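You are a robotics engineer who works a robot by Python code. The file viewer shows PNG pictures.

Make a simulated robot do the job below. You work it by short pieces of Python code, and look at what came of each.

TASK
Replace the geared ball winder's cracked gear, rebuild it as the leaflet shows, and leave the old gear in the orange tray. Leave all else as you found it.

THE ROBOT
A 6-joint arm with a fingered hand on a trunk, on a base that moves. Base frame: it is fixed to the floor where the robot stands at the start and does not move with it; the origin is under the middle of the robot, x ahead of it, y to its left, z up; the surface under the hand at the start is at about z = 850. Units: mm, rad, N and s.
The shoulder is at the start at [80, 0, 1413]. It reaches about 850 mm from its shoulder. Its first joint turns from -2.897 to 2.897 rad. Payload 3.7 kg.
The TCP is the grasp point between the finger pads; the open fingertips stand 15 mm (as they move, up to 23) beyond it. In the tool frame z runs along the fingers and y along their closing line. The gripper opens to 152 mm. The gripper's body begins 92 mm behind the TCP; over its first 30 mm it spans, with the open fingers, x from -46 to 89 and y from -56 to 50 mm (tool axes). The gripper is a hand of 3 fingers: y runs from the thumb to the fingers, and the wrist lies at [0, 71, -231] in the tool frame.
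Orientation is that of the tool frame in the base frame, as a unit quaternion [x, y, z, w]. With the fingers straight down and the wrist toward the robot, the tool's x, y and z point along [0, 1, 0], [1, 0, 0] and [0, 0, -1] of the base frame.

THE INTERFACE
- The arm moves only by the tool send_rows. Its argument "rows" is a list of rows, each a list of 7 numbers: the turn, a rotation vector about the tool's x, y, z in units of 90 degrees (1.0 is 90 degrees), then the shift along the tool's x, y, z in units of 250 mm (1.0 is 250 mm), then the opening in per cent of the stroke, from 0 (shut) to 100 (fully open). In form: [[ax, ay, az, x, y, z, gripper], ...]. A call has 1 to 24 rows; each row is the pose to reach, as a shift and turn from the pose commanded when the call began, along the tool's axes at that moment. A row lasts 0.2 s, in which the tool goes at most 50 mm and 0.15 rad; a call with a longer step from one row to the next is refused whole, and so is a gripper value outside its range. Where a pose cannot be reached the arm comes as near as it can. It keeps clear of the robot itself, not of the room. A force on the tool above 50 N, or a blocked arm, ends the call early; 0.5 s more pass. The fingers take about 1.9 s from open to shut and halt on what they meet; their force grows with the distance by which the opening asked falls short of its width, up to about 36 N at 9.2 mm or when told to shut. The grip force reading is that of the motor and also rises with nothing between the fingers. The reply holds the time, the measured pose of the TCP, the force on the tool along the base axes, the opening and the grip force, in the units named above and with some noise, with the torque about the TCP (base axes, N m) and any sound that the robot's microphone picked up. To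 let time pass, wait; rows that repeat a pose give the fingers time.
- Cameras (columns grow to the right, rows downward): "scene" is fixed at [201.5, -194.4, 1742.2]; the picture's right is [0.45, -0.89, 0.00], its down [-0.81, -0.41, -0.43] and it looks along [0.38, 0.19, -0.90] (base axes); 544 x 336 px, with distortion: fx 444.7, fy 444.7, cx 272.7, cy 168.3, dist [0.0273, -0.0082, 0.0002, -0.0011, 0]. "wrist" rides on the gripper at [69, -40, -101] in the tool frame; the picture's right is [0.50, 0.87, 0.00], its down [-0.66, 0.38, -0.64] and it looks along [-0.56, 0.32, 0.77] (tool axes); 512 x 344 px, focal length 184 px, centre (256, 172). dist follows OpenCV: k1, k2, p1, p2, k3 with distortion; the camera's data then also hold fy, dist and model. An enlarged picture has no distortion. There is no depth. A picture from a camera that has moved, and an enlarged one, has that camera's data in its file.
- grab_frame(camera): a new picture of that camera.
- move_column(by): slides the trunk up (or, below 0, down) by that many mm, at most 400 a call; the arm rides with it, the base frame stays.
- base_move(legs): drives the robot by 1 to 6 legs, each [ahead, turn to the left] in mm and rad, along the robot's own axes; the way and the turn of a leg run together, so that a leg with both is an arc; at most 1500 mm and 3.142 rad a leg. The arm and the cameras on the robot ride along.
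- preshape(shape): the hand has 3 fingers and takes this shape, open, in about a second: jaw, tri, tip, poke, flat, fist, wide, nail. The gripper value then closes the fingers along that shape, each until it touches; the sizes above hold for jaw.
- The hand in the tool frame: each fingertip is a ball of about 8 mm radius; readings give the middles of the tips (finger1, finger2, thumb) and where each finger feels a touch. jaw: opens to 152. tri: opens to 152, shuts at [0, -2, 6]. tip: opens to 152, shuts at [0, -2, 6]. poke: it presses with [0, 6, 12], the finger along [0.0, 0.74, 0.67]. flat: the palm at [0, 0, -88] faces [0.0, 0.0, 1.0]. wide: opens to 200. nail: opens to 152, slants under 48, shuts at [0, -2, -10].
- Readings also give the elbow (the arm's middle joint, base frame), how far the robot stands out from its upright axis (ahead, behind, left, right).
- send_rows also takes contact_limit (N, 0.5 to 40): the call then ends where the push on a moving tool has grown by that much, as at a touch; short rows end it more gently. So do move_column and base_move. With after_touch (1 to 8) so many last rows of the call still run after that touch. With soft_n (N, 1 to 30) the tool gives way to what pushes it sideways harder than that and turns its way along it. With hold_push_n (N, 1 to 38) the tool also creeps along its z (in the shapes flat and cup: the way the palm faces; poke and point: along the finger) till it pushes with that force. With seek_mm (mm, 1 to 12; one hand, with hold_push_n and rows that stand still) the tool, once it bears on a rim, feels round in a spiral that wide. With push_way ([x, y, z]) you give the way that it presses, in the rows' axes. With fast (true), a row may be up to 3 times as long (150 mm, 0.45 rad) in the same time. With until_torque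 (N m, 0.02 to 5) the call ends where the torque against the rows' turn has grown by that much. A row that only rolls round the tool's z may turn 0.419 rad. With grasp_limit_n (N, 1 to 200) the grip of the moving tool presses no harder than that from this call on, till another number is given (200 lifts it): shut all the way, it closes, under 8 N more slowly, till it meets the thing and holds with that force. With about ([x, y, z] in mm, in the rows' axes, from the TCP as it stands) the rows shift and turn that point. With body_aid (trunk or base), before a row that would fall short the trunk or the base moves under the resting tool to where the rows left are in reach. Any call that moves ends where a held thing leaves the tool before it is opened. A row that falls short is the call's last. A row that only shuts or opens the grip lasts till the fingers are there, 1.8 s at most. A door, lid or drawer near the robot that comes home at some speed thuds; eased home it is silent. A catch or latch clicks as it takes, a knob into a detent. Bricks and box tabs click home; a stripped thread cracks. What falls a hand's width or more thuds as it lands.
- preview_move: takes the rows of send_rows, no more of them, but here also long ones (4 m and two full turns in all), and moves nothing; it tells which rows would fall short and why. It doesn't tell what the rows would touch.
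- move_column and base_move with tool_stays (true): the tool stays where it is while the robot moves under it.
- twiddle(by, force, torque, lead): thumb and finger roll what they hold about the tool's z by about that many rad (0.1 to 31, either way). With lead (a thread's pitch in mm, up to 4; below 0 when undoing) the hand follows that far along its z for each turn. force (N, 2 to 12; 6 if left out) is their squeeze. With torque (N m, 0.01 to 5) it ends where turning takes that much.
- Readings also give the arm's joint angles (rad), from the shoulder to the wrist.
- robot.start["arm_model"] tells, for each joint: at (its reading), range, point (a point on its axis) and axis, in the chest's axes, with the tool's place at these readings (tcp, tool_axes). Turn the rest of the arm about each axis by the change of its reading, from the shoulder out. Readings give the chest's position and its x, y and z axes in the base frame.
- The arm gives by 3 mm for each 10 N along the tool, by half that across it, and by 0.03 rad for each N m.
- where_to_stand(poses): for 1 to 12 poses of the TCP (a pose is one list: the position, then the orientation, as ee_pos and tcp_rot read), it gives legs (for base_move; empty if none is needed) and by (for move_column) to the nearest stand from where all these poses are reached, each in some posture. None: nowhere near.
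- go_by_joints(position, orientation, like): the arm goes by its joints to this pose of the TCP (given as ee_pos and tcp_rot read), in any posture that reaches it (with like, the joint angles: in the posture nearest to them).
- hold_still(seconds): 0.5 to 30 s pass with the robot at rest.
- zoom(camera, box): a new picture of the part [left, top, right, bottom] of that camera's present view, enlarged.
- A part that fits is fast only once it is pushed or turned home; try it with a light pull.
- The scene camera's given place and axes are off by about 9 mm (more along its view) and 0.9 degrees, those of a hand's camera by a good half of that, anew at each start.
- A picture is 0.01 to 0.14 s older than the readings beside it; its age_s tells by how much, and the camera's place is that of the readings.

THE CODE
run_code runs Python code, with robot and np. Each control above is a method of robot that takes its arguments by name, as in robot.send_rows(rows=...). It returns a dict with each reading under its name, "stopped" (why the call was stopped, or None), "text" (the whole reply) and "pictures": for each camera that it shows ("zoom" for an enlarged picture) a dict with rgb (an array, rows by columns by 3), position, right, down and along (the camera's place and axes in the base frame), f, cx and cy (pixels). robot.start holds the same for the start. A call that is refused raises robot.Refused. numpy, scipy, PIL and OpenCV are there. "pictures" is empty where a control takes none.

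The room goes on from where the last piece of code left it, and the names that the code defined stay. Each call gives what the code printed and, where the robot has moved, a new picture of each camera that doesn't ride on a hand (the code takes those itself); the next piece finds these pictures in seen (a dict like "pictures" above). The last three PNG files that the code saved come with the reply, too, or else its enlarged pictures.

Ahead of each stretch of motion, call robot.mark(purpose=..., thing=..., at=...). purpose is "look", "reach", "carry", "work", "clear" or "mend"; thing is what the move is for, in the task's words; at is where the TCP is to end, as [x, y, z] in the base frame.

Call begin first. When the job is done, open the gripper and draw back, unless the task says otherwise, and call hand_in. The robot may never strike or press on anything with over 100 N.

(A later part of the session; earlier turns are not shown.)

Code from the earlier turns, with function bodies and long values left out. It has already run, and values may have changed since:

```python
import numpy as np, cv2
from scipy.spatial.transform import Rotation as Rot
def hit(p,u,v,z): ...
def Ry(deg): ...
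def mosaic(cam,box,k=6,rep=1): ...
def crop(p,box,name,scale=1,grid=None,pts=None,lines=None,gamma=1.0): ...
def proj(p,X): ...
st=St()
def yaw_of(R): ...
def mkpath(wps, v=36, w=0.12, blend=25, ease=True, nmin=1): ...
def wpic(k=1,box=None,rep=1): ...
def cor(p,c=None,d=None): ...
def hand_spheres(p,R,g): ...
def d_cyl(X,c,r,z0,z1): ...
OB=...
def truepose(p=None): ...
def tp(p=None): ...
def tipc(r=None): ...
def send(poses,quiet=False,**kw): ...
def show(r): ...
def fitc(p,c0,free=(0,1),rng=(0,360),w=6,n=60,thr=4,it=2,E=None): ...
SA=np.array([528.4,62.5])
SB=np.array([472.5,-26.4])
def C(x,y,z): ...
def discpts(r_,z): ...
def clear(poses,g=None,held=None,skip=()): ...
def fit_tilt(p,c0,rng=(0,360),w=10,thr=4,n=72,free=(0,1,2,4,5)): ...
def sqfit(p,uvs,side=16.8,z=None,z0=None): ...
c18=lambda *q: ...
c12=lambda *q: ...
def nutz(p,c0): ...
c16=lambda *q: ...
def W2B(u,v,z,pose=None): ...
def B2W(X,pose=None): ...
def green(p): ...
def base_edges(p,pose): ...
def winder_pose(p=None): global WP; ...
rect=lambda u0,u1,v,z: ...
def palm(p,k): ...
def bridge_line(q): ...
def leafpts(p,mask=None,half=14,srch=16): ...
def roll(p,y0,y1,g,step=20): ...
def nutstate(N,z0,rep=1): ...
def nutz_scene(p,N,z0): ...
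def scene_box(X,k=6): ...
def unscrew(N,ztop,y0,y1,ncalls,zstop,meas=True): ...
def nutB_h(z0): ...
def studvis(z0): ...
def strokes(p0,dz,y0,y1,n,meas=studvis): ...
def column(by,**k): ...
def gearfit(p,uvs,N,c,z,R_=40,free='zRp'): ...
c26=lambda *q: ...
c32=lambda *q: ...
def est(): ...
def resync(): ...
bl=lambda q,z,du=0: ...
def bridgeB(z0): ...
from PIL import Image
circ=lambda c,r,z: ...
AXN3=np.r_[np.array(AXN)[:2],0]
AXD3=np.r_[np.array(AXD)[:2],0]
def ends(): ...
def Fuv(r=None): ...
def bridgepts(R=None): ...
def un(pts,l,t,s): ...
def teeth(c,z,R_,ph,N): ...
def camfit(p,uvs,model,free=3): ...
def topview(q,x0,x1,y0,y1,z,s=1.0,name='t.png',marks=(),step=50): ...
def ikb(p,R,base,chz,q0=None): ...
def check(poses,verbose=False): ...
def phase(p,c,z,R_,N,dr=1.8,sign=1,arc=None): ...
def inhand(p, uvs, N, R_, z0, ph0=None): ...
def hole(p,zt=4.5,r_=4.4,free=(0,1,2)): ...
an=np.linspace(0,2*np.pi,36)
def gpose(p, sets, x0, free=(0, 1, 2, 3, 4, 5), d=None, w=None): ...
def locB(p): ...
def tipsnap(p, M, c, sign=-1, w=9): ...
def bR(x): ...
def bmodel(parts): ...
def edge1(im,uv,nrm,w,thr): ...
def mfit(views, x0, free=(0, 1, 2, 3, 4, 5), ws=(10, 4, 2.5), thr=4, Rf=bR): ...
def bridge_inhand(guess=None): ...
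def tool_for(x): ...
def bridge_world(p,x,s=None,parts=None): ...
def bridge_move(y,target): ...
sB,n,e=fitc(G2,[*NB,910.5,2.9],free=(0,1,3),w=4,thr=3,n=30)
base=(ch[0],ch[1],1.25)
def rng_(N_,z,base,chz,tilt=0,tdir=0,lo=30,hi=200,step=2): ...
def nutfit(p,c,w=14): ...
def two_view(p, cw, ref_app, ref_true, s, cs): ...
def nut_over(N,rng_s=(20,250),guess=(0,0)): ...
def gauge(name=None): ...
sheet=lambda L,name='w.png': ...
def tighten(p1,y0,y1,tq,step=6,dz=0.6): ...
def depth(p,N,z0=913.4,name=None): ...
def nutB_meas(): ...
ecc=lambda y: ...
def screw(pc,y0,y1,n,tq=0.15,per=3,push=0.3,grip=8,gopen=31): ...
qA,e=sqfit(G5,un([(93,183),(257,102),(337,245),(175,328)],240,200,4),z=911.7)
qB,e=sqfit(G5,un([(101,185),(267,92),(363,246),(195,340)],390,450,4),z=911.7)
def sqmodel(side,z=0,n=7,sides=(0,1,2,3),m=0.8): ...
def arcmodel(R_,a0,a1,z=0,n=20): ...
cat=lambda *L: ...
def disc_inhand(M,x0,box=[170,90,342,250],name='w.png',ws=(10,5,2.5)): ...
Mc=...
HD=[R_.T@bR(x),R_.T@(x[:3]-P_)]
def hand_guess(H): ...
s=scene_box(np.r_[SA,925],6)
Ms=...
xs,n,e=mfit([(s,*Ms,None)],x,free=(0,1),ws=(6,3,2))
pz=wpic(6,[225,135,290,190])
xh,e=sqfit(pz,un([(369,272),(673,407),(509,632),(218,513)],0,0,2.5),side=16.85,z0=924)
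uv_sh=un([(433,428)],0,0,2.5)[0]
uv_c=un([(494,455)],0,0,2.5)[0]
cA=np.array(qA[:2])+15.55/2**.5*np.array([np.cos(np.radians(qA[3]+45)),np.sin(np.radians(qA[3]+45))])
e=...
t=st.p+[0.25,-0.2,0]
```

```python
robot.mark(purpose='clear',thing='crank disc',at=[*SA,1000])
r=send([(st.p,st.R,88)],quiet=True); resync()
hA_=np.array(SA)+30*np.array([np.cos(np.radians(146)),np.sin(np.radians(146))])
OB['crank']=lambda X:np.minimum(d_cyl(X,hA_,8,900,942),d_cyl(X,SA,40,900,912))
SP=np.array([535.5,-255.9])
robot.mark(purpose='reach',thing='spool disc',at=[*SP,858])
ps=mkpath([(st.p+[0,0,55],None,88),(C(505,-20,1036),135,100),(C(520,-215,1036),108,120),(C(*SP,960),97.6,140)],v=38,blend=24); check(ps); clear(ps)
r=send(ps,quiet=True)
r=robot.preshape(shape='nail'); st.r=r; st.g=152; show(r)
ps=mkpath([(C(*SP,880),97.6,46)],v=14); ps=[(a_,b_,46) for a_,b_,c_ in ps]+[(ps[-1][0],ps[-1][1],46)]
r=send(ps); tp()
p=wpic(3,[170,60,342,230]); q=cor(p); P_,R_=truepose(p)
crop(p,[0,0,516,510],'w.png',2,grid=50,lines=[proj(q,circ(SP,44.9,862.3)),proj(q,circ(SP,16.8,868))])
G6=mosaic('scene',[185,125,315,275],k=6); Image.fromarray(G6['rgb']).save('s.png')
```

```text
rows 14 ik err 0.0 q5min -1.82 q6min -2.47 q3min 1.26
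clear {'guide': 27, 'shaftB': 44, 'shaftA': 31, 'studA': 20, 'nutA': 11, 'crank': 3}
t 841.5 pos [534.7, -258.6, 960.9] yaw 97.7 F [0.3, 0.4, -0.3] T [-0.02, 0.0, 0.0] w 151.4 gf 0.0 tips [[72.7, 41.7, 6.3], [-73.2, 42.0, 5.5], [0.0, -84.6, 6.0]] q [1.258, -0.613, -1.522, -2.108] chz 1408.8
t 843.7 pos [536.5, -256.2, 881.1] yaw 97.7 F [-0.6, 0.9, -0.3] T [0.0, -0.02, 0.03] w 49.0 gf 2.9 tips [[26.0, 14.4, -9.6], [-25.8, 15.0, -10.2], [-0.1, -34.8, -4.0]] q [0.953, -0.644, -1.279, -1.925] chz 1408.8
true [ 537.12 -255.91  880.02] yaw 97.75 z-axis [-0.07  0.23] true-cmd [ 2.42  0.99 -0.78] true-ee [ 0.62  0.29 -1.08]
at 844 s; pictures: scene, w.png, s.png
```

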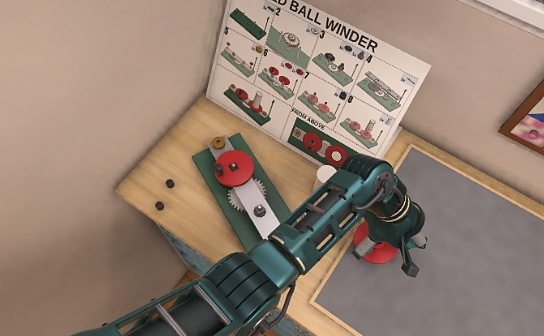

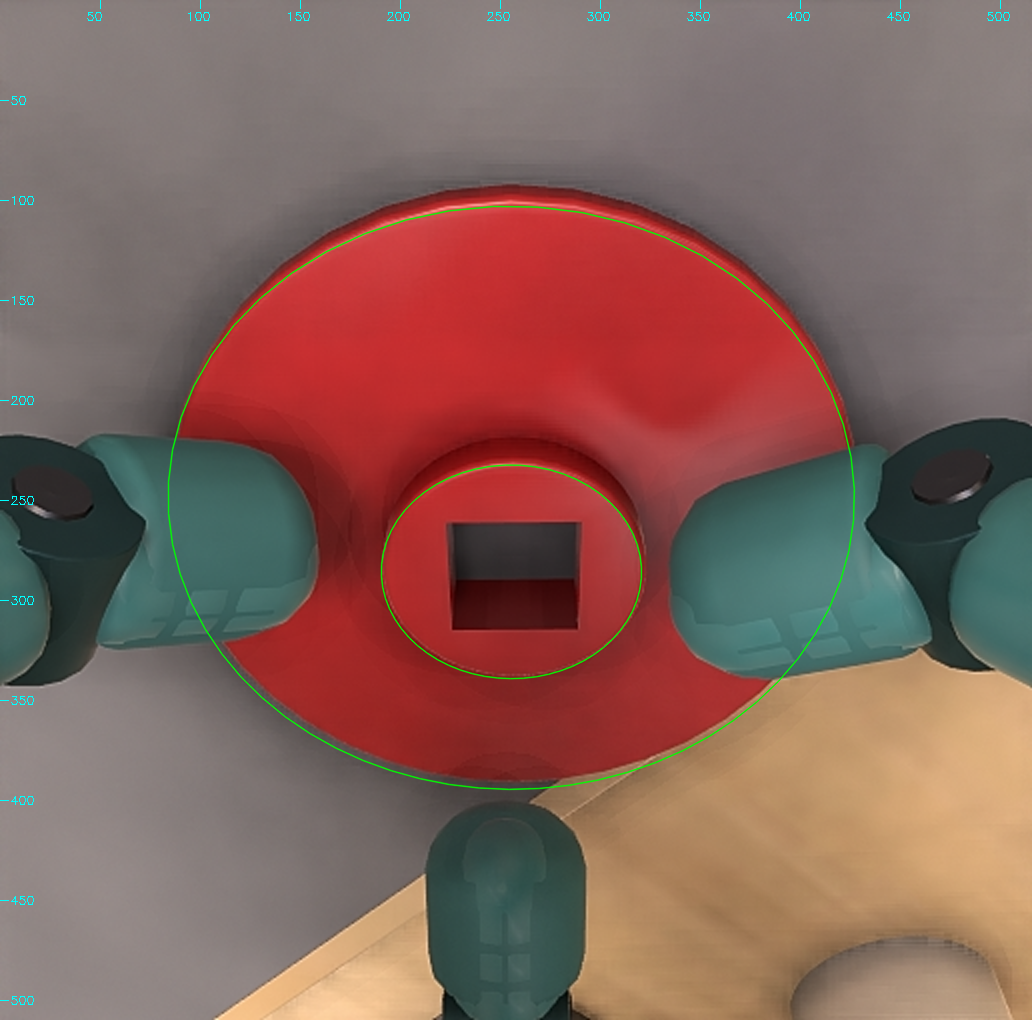

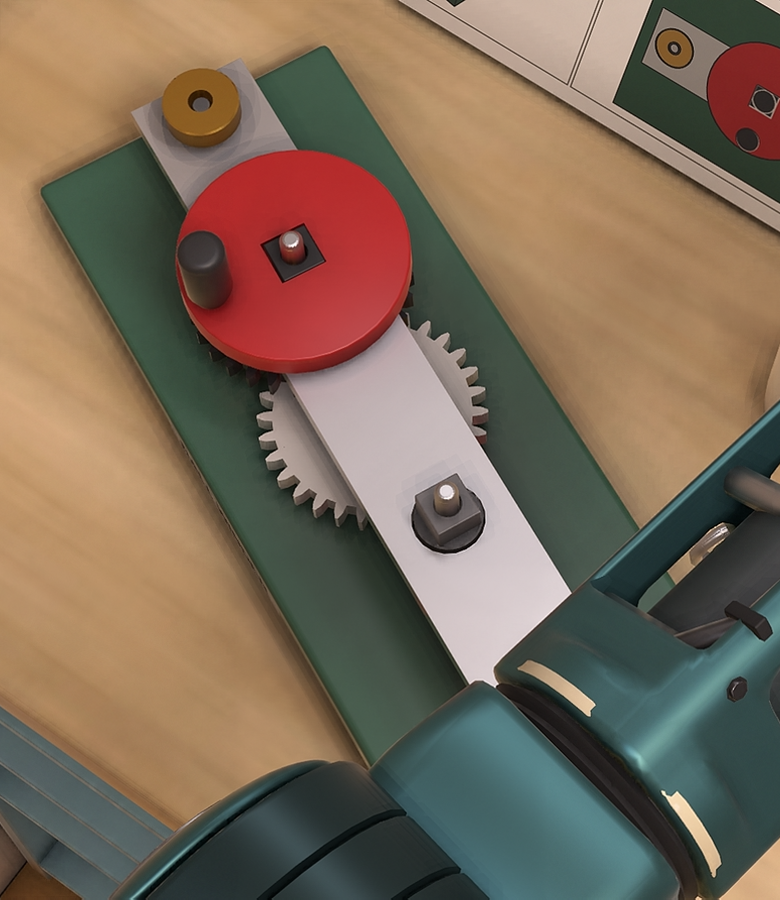

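```python
Mp=cat(sqmodel(16.8),arcmodel(44.9,15,55,-5.7,n=12),arcmodel(44.9,-55,-15,-5.7,n=12),arcmodel(44.4,135,225,-5.6,n=16))
x,n,e=mfit([(p,*Mp,None)],[*SP,868,37.7,0,0],free=(0,1,2,3),ws=(10,5,2.5)); print(x,n,e,'disc-TCP',x[:3]-P_)
t=st.p+np.r_[(x[:2]-P_[:2])*0.8,x[2]-P_[2]-11.0]
r=send([(t+[0,0,z],st.R,44) for z in (17,12,9,9,9)]); 
p=wpic(3,[170,90,342,250]); P_,R_=truepose(p); x,n,e=mfit([(p,*Mp,None)],[*SP,868,37.7,0,0],free=(0,1,2,3),ws=(10,5,2.5)); print(x,n,e,'disc-TCP',x[:3]-P_, 'tips centre',tipc())
crop(p,[0,0,516,480],'w.png',2,grid=50,pts=proj(cor(p),Mp[0]@bR(x).T+x[:3]))
```

```text
[ 534.55 -256.15  867.1    37.8     0.      0.  ] 53 0.21 disc-TCP [ -2.57  -0.24 -12.91]
t 844.8 pos [533.8, -256.6, 866.6] yaw 97.7 F [-0.1, 0.4, -0.3] T [-0.01, -0.01, 0.0] w 42.8 gf 0.1 tips [[26.0, 14.4, -9.6], [-25.8, 15.0, -10.2], [-0.6, -29.4, -9.9]] q [0.89, -0.656, -1.23, -1.887] chz 1408.8
   | mean force: [-0.06, 0.06, 0.27]
[ 534.99 -256.63  868.7    37.48    0.      0.  ] 52 0.28 disc-TCP [ 0.02 -0.2   3.13] tips centre (array([-0.07,  0.25]), np.float64(21.658460234681122))
at 845 s; pictures: scene, w.png
```

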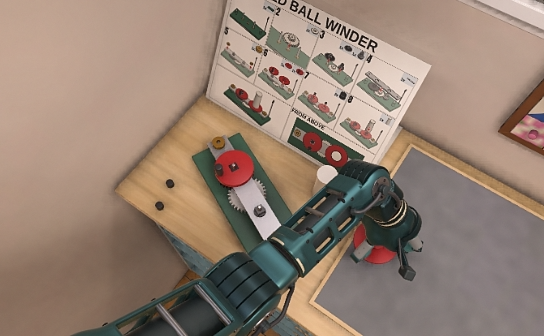

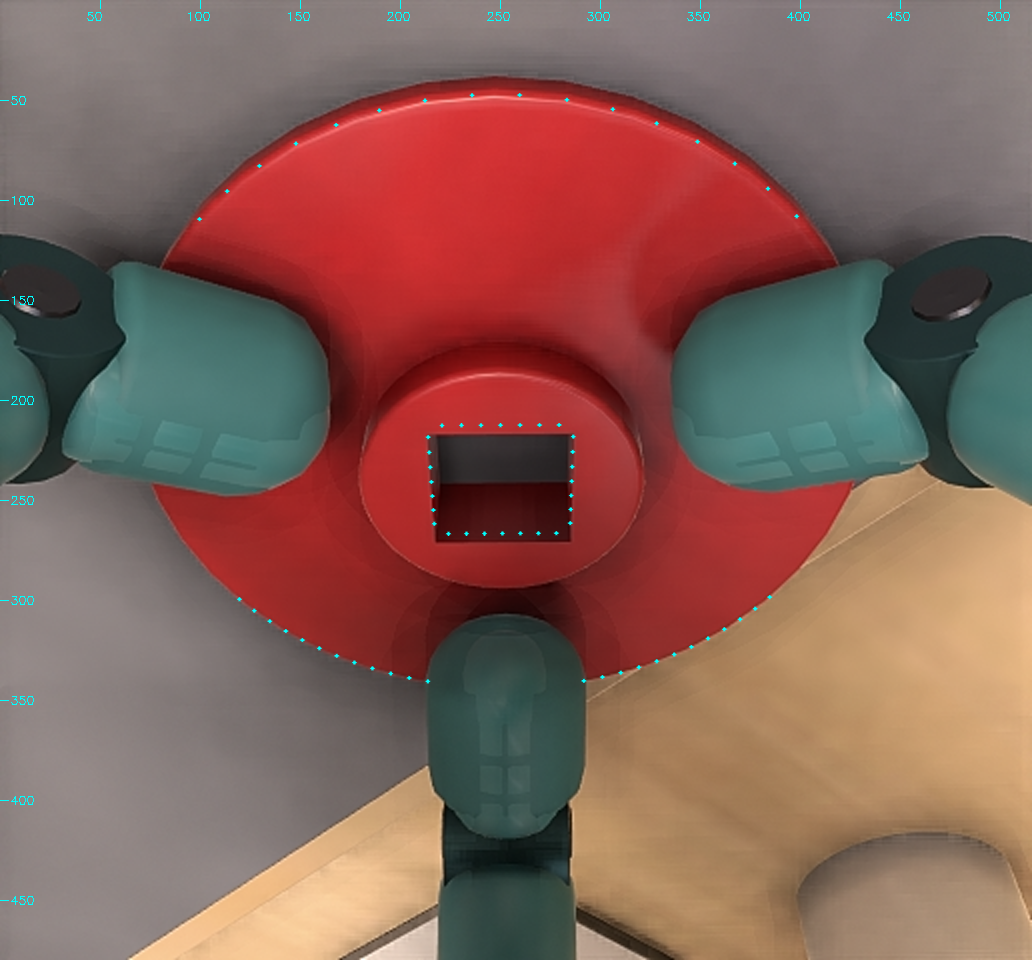

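```python
for dz in (-6.5,-7,-7.5,-8):
    M_=cat(sqmodel(16.8),arcmodel(44.9,15,55,dz,n=12),arcmodel(44.9,-55,-15,dz,n=12),arcmodel(44.4,135,225,dz,n=16))
    print(dz,mfit([(p,*M_,None)],x+[0,0,-5.7-dz,0,0,0],free=(0,1,2,3),ws=(6,4,2.5)))
r=send([(st.p+[0,0,-z],st.R,44) for z in (1.5,3,4.5,6,7.5,9)],contact_limit=2.5)
r=send([(st.p,st.R,44)]*2+[(st.p,st.R,0)]*6,hold_push_n=3,grasp_limit_n=6)
```

```text
-6.5 (array([ 535.06, -256.55,  869.43,   37.87,    0.  ,    0.  ]), 58, 0.21)
-7 (array([ 535.09, -256.51,  869.95,   37.69,    0.  ,    0.  ]), 66, 0.31)
-7.5 (array([ 535.05, -256.52,  870.31,   37.28,    0.  ,    0.  ]), 67, 0.28)
-8 (array([ 535.02, -256.53,  870.79,   37.22,    0.  ,    0.  ]), 66, 0.48)
t 846.4 pos [534.4, -258.9, 861.9] yaw 97.7 F [0.7, 0.3, 1.3] T [0.04, 0.04, -0.02] w 43.9 gf 0.0 tips [[26.0, 14.4, -9.6], [-27.4, 14.8, -10.6], [-0.6, -29.4, -9.9]] q [0.855, -0.661, -1.208, -1.874] chz 1408.8
   | touch: [[23.2, 11.2, -2.1], -, -]
   | stopped in row 5: the force on the tool changed by as much as was asked; the commanded pose now lies on the row's line, as far along as the tool got
t 848.6 pos [533.7, -259.0, 860.4] yaw 97.7 F [-0.4, -0.5, 3.1] T [0.01, 0.04, -0.01] w 30.7 gf 5.7 tips [[20.1, 12.1, -10.3], [-21.4, 11.8, -10.7], [0.2, -21.1, -10.9]] q [0.848, -0.663, -1.203, -1.869] chz 1408.8
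   | mean force: [0.17, 0.21, 2.55]
   | touch: [[15.6, 9.5, -8.4], [-16.7, 8.3, -8.5], [-1.9, -15.0, -9.2]]
at 849 s; pictures: scene
```

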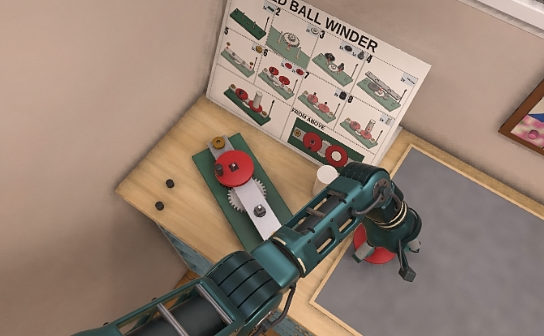

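```python
robot.mark(purpose='carry',thing='spool disc',at=[*SB,905])
Mp=cat(sqmodel(16.8),arcmodel(44.9,15,55,-7,n=12),arcmodel(44.9,-55,-15,-7,n=12),arcmodel(44.4,135,225,-7,n=16))
p0=st.p.copy()
r=send([(p0+[0,0,z],st.R,0) for z in (4,10,18,26,30,30)])
P_,R_=truepose(); p,x,P_,R_=disc_inhand(Mp,[*(P_+[0,2,6]),37.7,0,0],ws=(16,8,4,2.5))
```

```text
t 849.9 pos [534.1, -257.5, 889.2] yaw 97.7 F [0.3, -0.5, -1.4] T [0.03, 0.0, 0.01] w 29.4 gf 6.1 tips [[18.9, 11.0, -9.8], [-20.1, 11.1, -11.1], [-0.2, -21.4, -10.9]] q [1.004, -0.637, -1.307, -1.951] chz 1408.8
   | touch: [[14.6, 8.7, -2.9], [-14.9, 9.1, -3.1], [-1.6, -16.8, -3.7]]
disc [ 534.02 -257.71  894.16   38.53    0.23   -0.45] 64 0.25 disc-TCP [-0.43 -0.05  5.79]
at 850 s; pictures: scene, w.png
```

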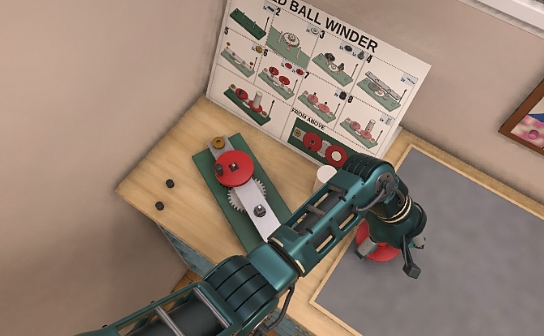

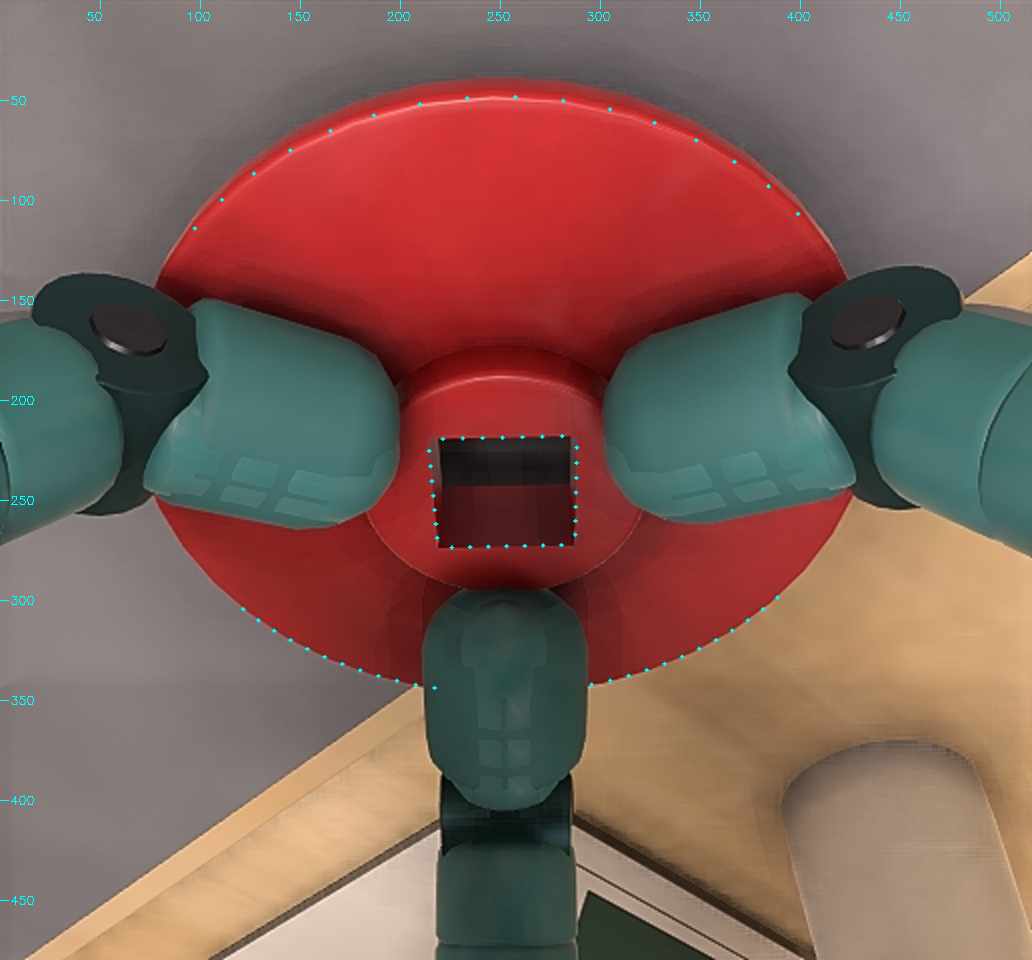

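```python
HD=[R_.T@bR(x),R_.T@(x[:3]-P_)]; OB.pop('spool'); resync()
Rt=Ry(117.3); tB_=np.array(qB[:2])+[0,0.2]-(Rt@HD[1])[:2]
ps=mkpath([(st.p+[0,0,30],None,0),(C(515,-225,1030),103,0),(C(tB_[0],tB_[1]-15,1030),116,0),(C(*tB_,985),117.3,0),(C(*tB_,934),117.3,0)],v=34,blend=22); check(ps)
held=np.r_[np.c_[45*np.cos(an),45*np.sin(an),np.full(36,5.5)],np.c_[25*np.cos(an),25*np.sin(an),np.full(36,5.5)],[[0,0,5.5]]]; clear(ps,g=50,held=held)
r=send(ps); tp()
p,x,P_,R_=disc_inhand(Mp,hand_guess(HD))
pw=wpic(4,[200,0,330,110]); q=cor(pw); 
cn,n,e=fitc(pw,[*sB[:2],913.3,4.35],free=(0,1),w=10,thr=2,n=40); print('nutB apparent',cn[:2]-sB[:2],n,e)
crop(pw,[0,0,520,440],'w2.png',1.4,lines=[proj(q,circ(cn,4.35,913.3))])
s=scene_box(np.r_[SB,925],5); q=cor(s); crop(s,[0,0,544,336],'s.png',2,pts=proj(q,Mp[0]@bR(x).T+x[:3]))
```

```text
rows 15 ik err 0.0 q5min -1.95 q6min -2.33 q3min 1.06
clear {'guide': 17, 'shaftB': 6, 'nutB': 17, 'crank': 26}
t 853.4 pos [470.7, -29.2, 933.0] yaw 117.3 F [0.3, 0.2, 0.5] T [0.0, -0.01, -0.02] w 29.5 gf 6.3 tips [[19.0, 10.9, -10.0], [-19.7, 11.4, -10.8], [-0.2, -21.4, -10.9]] q [1.712, -0.661, -1.709, -2.063] chz 1408.8
   | touch: [[14.3, 7.5, -3.2], [-14.8, 8.8, -2.8], [-0.9, -17.3, -2.8]]
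true [472.38 -28.84 932.86] yaw 117.42 z-axis [-0.28  0.31] true-cmd [ 0.14 -1.21 -1.94] true-ee [ 1.68  0.36 -0.14]
disc [472.35 -29.21 938.59  57.86   0.58   0.8 ] 63 0.21 disc-TCP [-0.03 -0.37  5.73]
nutB apparent [ 0.67 -0.32] 40 0.20185384649354637
at 853 s; pictures: scene, w.png, w2.png, s.png
```

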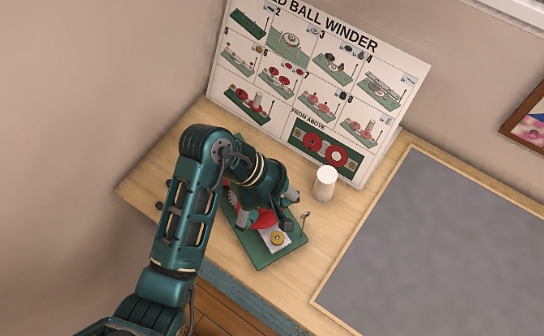

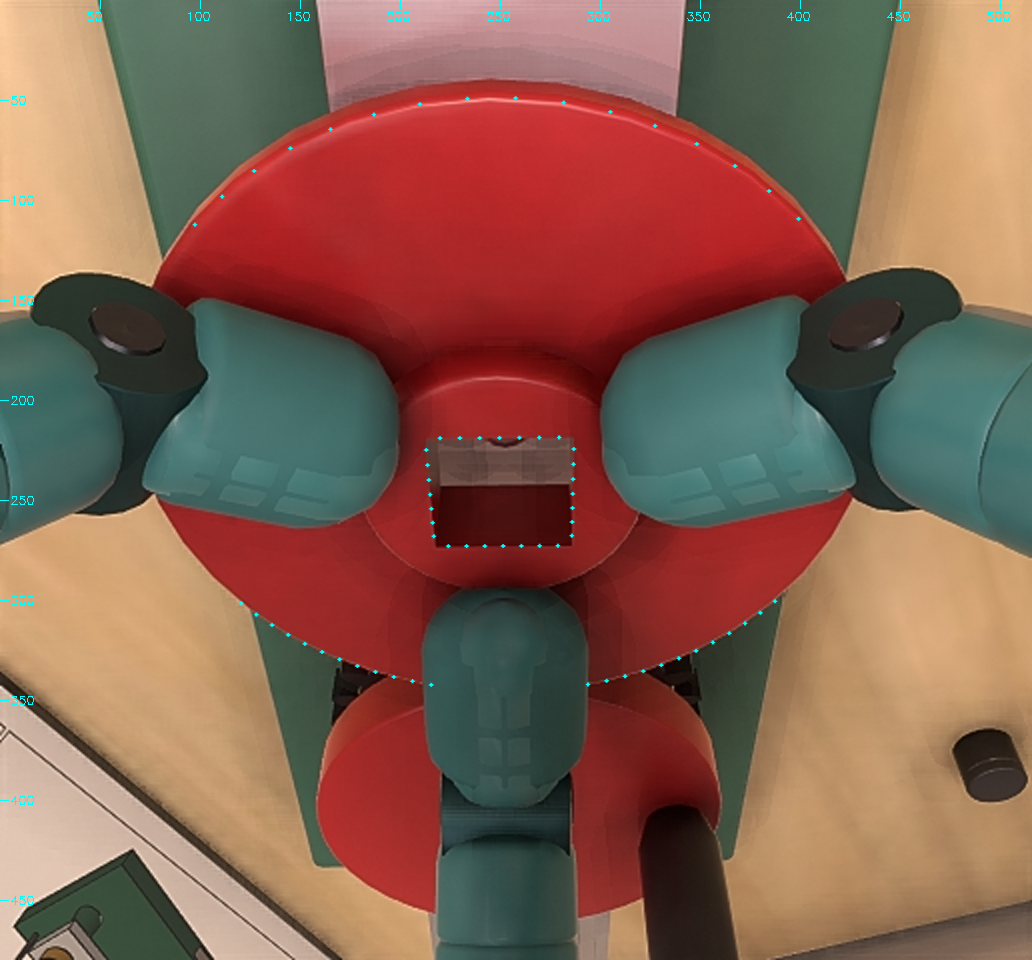

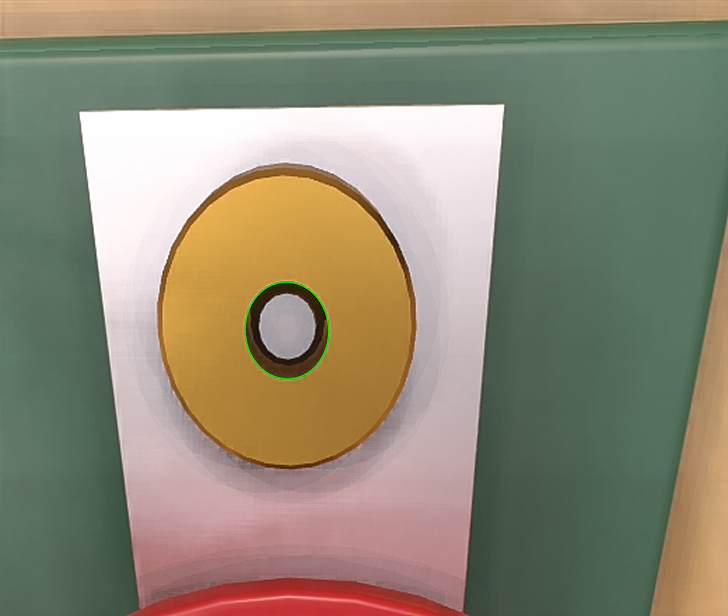

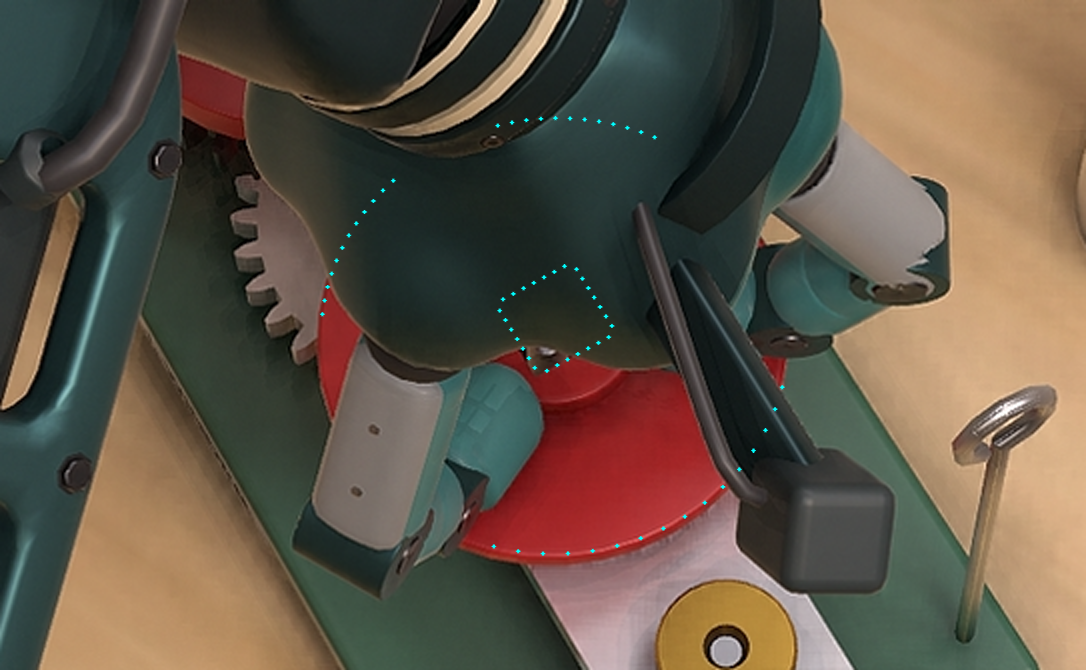

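```python
t=st.p+[0.6,1.7,-13.3]
r=send([(t+[0,0,9],st.R,0),(t+[0,0,4],st.R,0),(t+[0,0,1],st.R,0),(t,st.R,0),(t,st.R,0)]); Fuv()
p,x,P_,R_=disc_inhand(Mp,hand_guess(HD))
pw=wpic(4,[200,0,330,110]); cn,n,e=fitc(pw,[*sB[:2],913.3,4.35],free=(0,1),w=10,thr=2,n=40); print('nutB apparent',cn[:2]-sB[:2],n,e,'offset',x[:2]-(cn[:2]-sB[:2])-qB[:2])
s=scene_box(np.r_[SB,920],5); q=cor(s)
Ms=cat(arcmodel(44.4,137,188,-7,n=16),arcmodel(44.9,58,76,-7,n=8))
xs,n,e=mfit([(s,*Ms,None)],x,free=(0,1),ws=(5,3,2)); print('scene',xs[:2]-qB[:2],n,e)
crop(s,[0,0,544,336],'s.png',2,pts=proj(q,Ms[0]@bR(xs).T+xs[:3]))
pz=wpic(6,[225,140,290,195]); q=cor(pz); crop(pz,[0,0,390,330],'w.png',2.5,gamma=0.7,grid=50,lines=[proj(q,circ(SB,2.4,920.8))],pts=proj(q,Mp[0]@bR(x).T+x[:3]))
```

```text
t 854.9 pos [470.6, -26.5, 921.5] yaw 117.3 F [-0.6, -0.1, 0.2] T [0.02, 0.02, 0.02] w 28.5 gf 5.9 tips [[18.3, 11.3, -9.7], [-19.7, 11.4, -10.8], [-0.2, -21.4, -10.9]] q [1.682, -0.661, -1.681, -2.033] chz 1408.8
   | touch: [[14.0, 9.3, -2.5], [-14.3, 9.1, -3.9], [-0.7, -17.4, -3.0]]
Fuvz [-0.4   0.45  0.2 ] Tuvz [ 0.03 -0.01  0.02]
disc [471.52 -27.26 927.16  58.03   1.73  -0.44] 64 0.25 disc-TCP [-0.07 -0.3   5.46]
nutB apparent [0.23 0.17] 15 0.7307901685421391 offset [-1.34 -0.43]
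scene [-1.19  0.58] 24 0.12
at 855 s; pictures: scene, s.png, w.png
```

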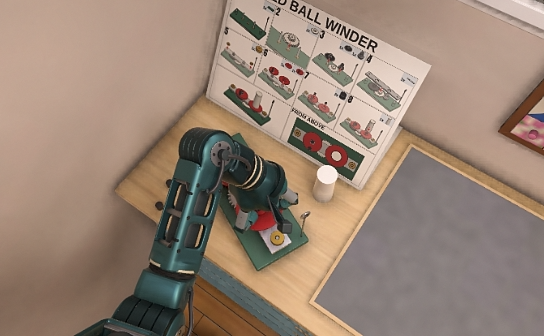

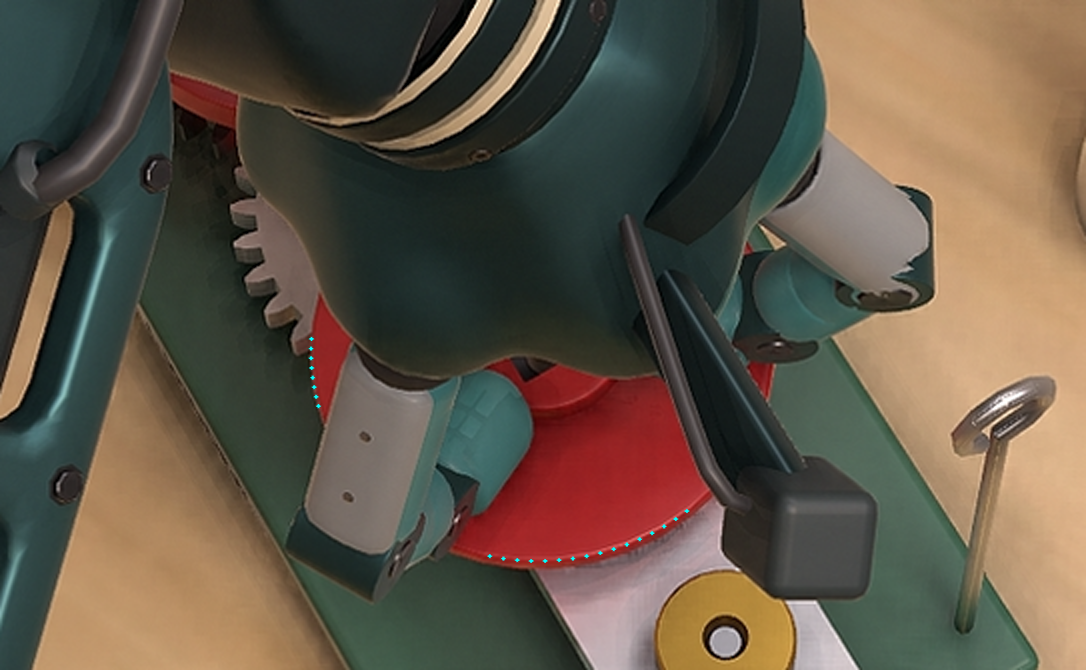

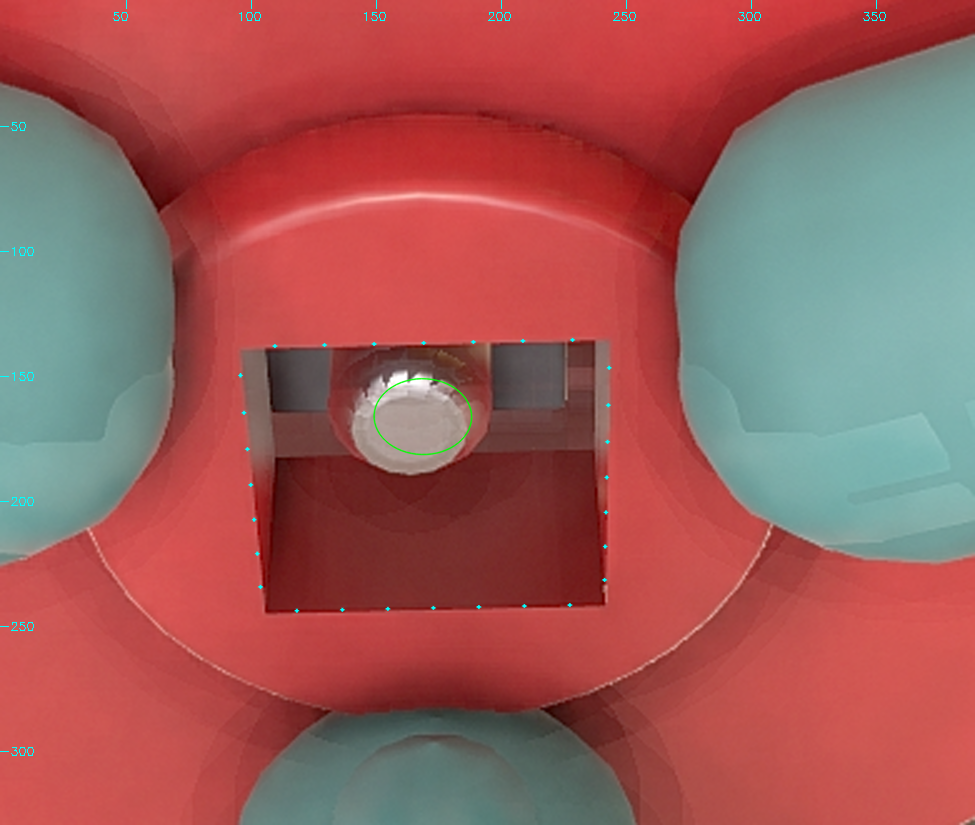

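```python
t=st.p+[1.0,0.05,0]
r=send([(t+[0,0,-z],st.R,0) for z in np.r_[0.5,1.5,2.5,3.5,4.5,5.5,6.5,8,9.5,11,12,13,14,15,16,17,18]],contact_limit=3); tp(); Fuv()
p,x,P_,R_=disc_inhand(Mp,hand_guess(HD))
```

```text
t 857.2 pos [471.2, -26.7, 917.1] yaw 117.3 F [0.1, -0.2, 0.3] T [0.01, -0.02, -0.01] w 29.4 gf 5.7 tips [[18.7, 10.9, -11.0], [-19.9, 10.7, -11.5], [-0.2, -21.4, -10.9]] q [1.662, -0.66, -1.667, -2.021] chz 1408.8
   | touch: [[14.8, 8.4, -3.1], [-15.1, 9.2, -2.9], [0.0, -17.1, -3.1]]
   | stopped in row 9: the force on the tool changed by as much as was asked; the commanded pose now lies on the row's line, as far along as the tool got
true [471.55 -25.47 916.21] yaw 117.40 z-axis [-0.26  0.42] true-cmd [-2.28  0.41 -0.89] true-ee [ 0.35  1.23 -0.89]
Fuvz [-0.12 -0.19  0.3 ] Tuvz [-0.01 -0.02 -0.01]
disc [471.2  -25.85 921.77  58.62   2.36   0.36] 65 0.27 disc-TCP [-0.36 -0.38  5.56]
at 857 s; pictures: scene, w.png
```

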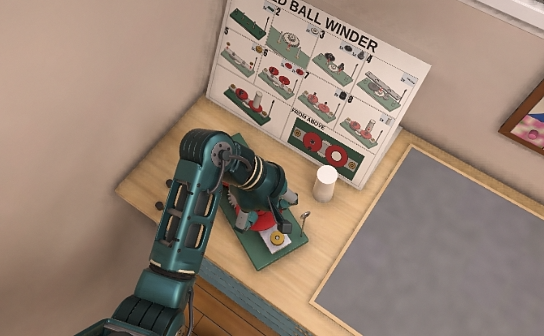

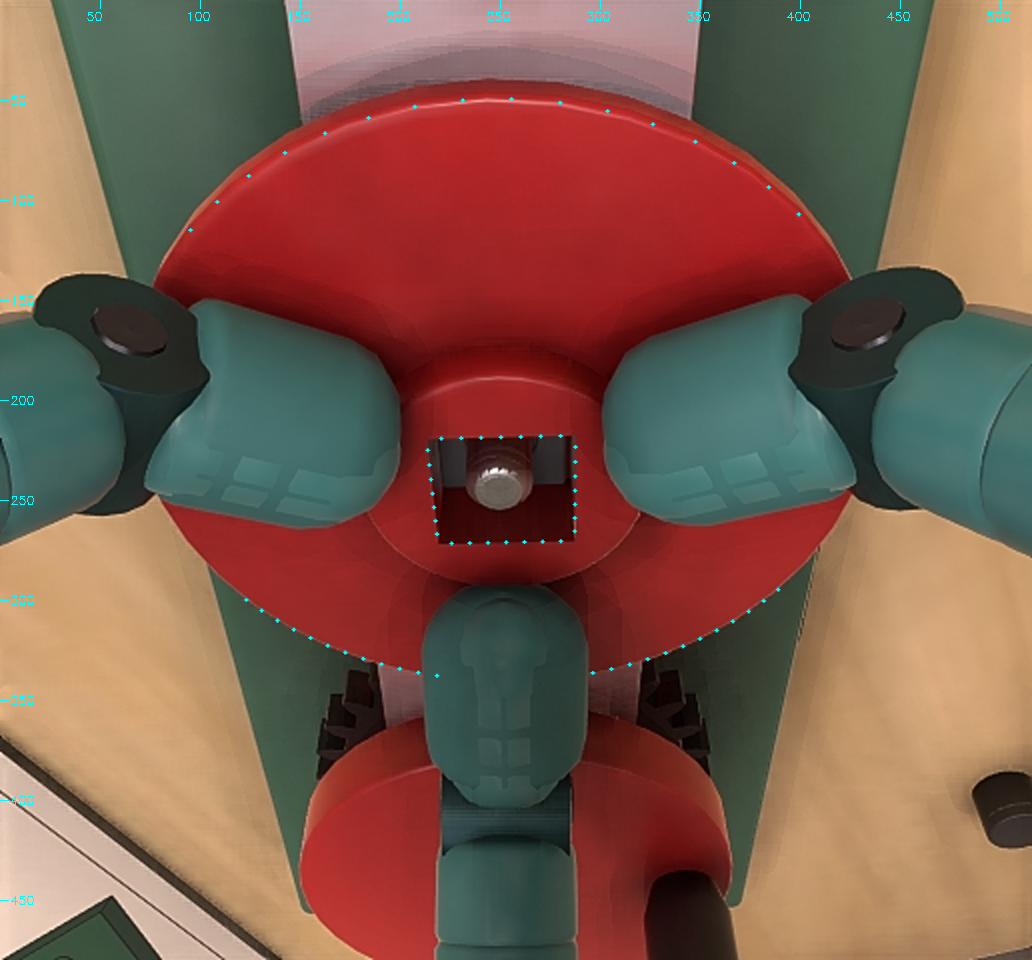

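```python
pz=wpic(6,[225,140,290,195],rep=3); q=cor(pz); crop(pz,[70,100,280,280],'w.png',5,gamma=0.5,grid=20)
s=scene_box(np.r_[SB,920],5); q=cor(s)
for z in (921.8,922.7):
    xs,n,e=mfit([(s,*Ms,None)],[*x[:2],z,*x[3:]],free=(0,1),ws=(5,3,2)); o=xs[:2]-qB[:2]; print('scene',o,o@AXD3[:2],o@AXN3[:2],n,e)
s6=scene_box(np.r_[SB,920],6); crop(s6,[220,140,340,240],'s.png',7,gamma=0.6)
```

```text
scene [-1.52  0.42] -0.45301054822980696 1.5149321680945746 24 0.23
scene [-0.56  1.06] 0.5974501999588508 1.0357171071165454 24 0.06
at 857 s; pictures: w.png, s.png
```

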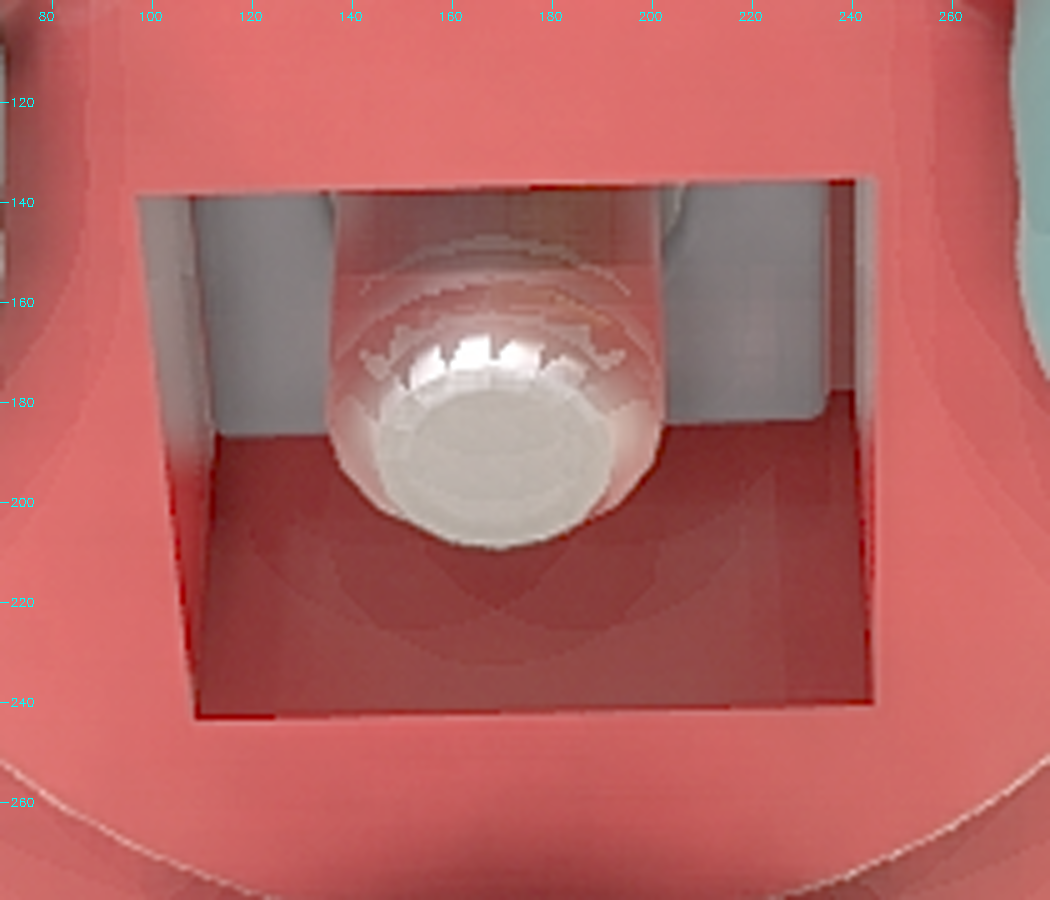

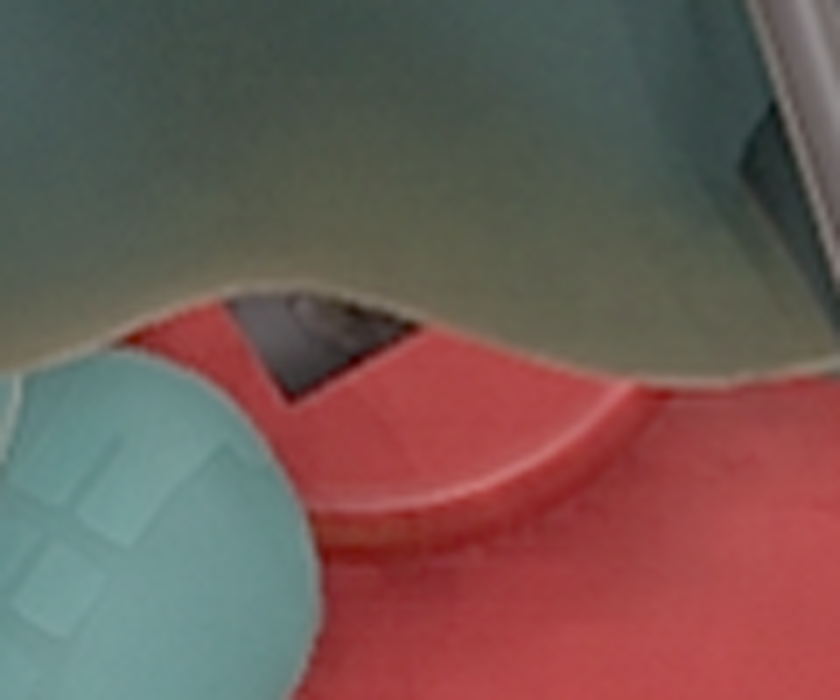

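```python
t=st.p-0.4*AXN3+0.2*AXD3
r=send([(t+[0,0,-z],st.R,0) for z in np.r_[0.5,1.5,3,4.5,6,7.5,9,10,11,12,13]],contact_limit=4); tp(); Fuv()
p,x,P_,R_=disc_inhand(Mp,hand_guess(HD))
```

```text
t 858.6 pos [471.7, -28.0, 914.2] yaw 117.3 F [-3.3, -3.1, 1.2] T [0.02, 0.0, -0.03] w 24.9 gf 5.8 tips [[18.4, 11.0, -9.9], [-14.2, 7.7, -13.3], [0.7, -21.1, -9.3]] q [1.649, -0.66, -1.656, -2.016] chz 1408.5
   | touch: [[13.2, 8.9, -2.3], -, [-1.1, -14.9, -3.3]]
   | stopped in row 5: the force on the tool changed by as much as was asked; the commanded pose now lies on the row's line, as far along as the tool got
true [472.65 -27.23 912.84] yaw 117.44 z-axis [-0.17  0.31] true-cmd [-1.63 -1.3  -1.33] true-ee [ 0.95  0.77 -1.36]
Fuvz [-4.38  1.14  1.2 ] Tuvz [ 0.01 -0.02 -0.03]
disc [472.05 -27.97 920.82  61.51   2.85  -0.28] 35 0.28 disc-TCP [-0.6  -0.75  7.98]
at 859 s; pictures: scene, w.png
```

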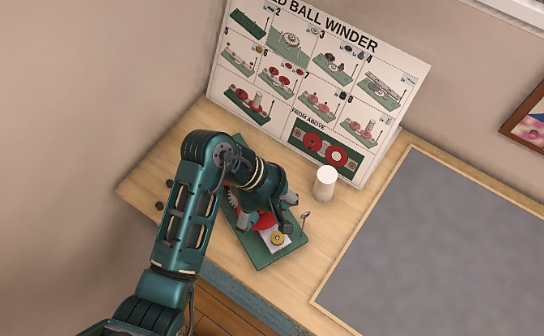

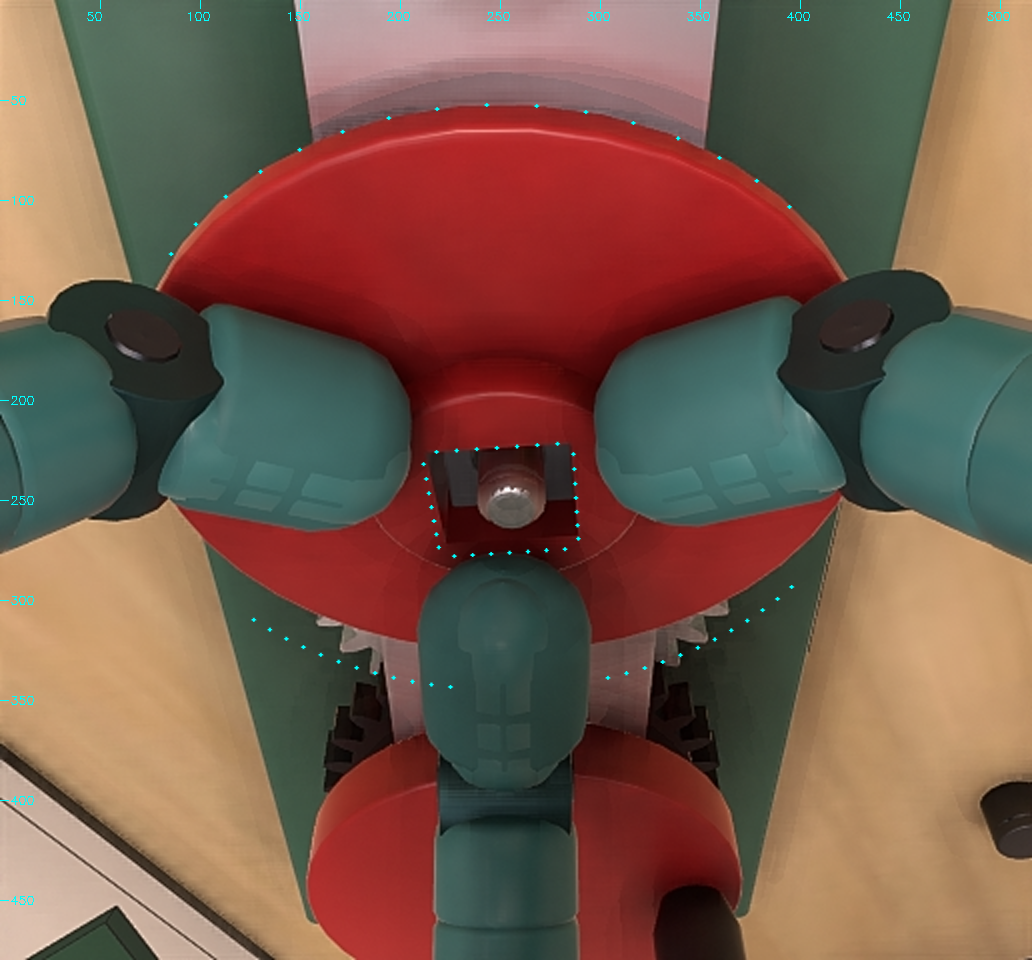

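```python
for pit in (8,11,14):
    xx,n,e=mfit([(p,*Mp,None)],[*(SB+1.5*AXD3[:2]),920,58.5,pit,0],ws=(10,6,4,2.5)); print(xx,n,e,B2W(xx[:2]))
xx,n,e=mfit([(p,*Mp,None)],[*(SB+1.5*AXD3[:2]),920,58.5,11,0],ws=(10,6,4,2.5))
crop(p,[0,0,516,480],'w.png',2,grid=50,pts=proj(cor(p),Mp[0]@bR(xx).T+xx[:3]))
Bc=np.array([[-8.4,0,-11],[8.4,0,-11],[45,0,-11],[-45,0,-11]])@bR(xx).T+xx[:3]; print(np.c_[(Bc[:,:2]-SB)@AXD3[:2],Bc[:,2]])
```

```text
[474.14 -24.32 915.7   63.17   1.89   1.23] 42 0.39 [-49.92  -0.29]
[473.7  -25.08 915.69  62.44   8.47   0.89] 62 0.28 [-50.8   -0.33]
[475.69 -21.4  914.8   62.12  11.7    0.58] 44 0.25 [-46.63  -0.05]
[[ -8.15 906.05]
 [  8.41 903.57]
 [ 44.5  898.18]
 [-44.24 911.44]]
at 859 s; pictures: w.png
```

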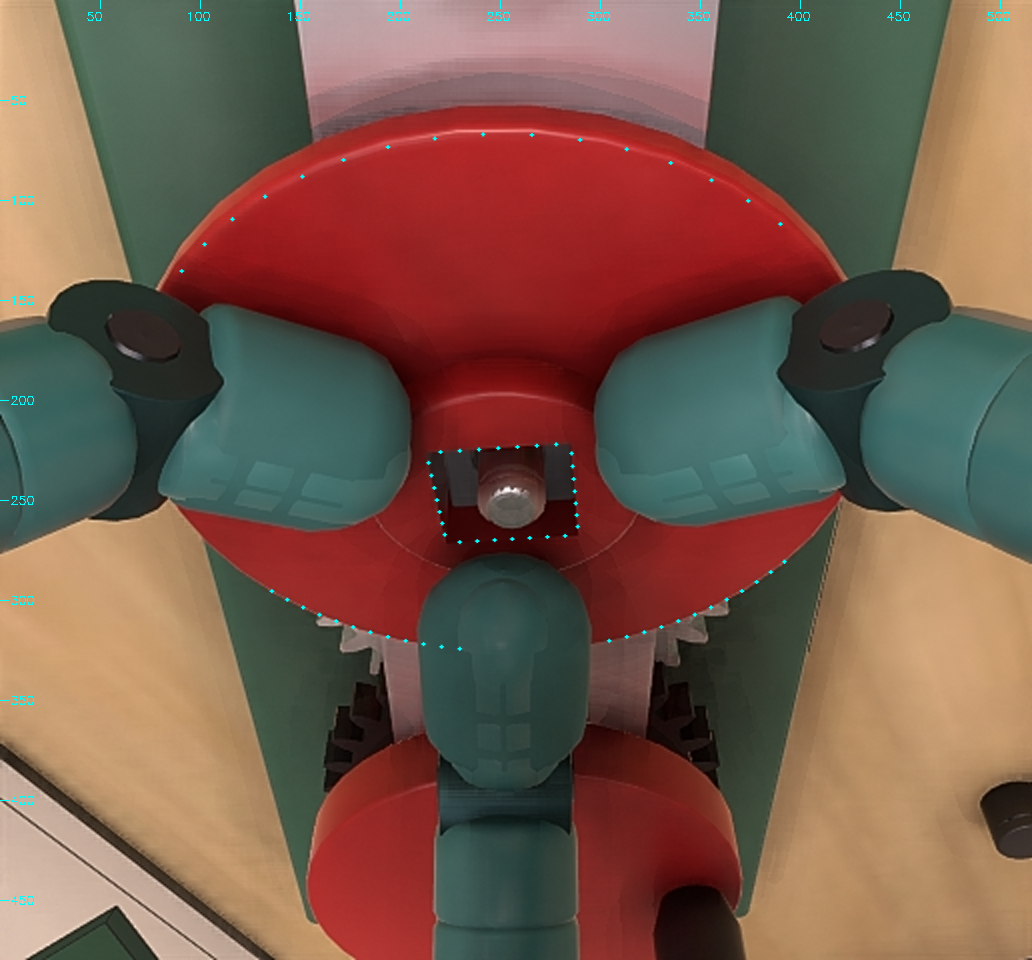

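```python
robot.mark(purpose='mend',thing='spool disc: let it settle flat on its square',at=[*SB,913])
r=send([(st.p,st.R,44),(st.p,st.R,44)])
p=wpic(3,[170,90,342,250]); P_,R_=truepose(p)
xx,n,e=mfit([(p,*Mp,None)],[*SB,912,58.5,0,0],ws=(14,8,4,2.5)); print(xx,n,e)
crop(p,[0,0,516,480],'w.png',2,grid=50,pts=proj(cor(p),Mp[0]@bR(xx).T+xx[:3]))
```

```text
t 860.4 pos [473.9, -28.3, 913.9] yaw 117.3 F [-0.3, 0.5, 0.5] T [0.01, 0.01, -0.01] w 46.4 gf 0.1 tips [[25.6, 14.9, -10.4], [-25.7, 14.6, -10.7], [0.9, -30.6, -9.1]] q [1.649, -0.658, -1.656, -2.018] chz 1409.4
   | mean force: [-0.79, -0.67, 0.06]
[472.14 -27.16 912.17  62.45  -1.44  -0.1 ] 56 0.32
at 860 s; pictures: scene, w.png
```

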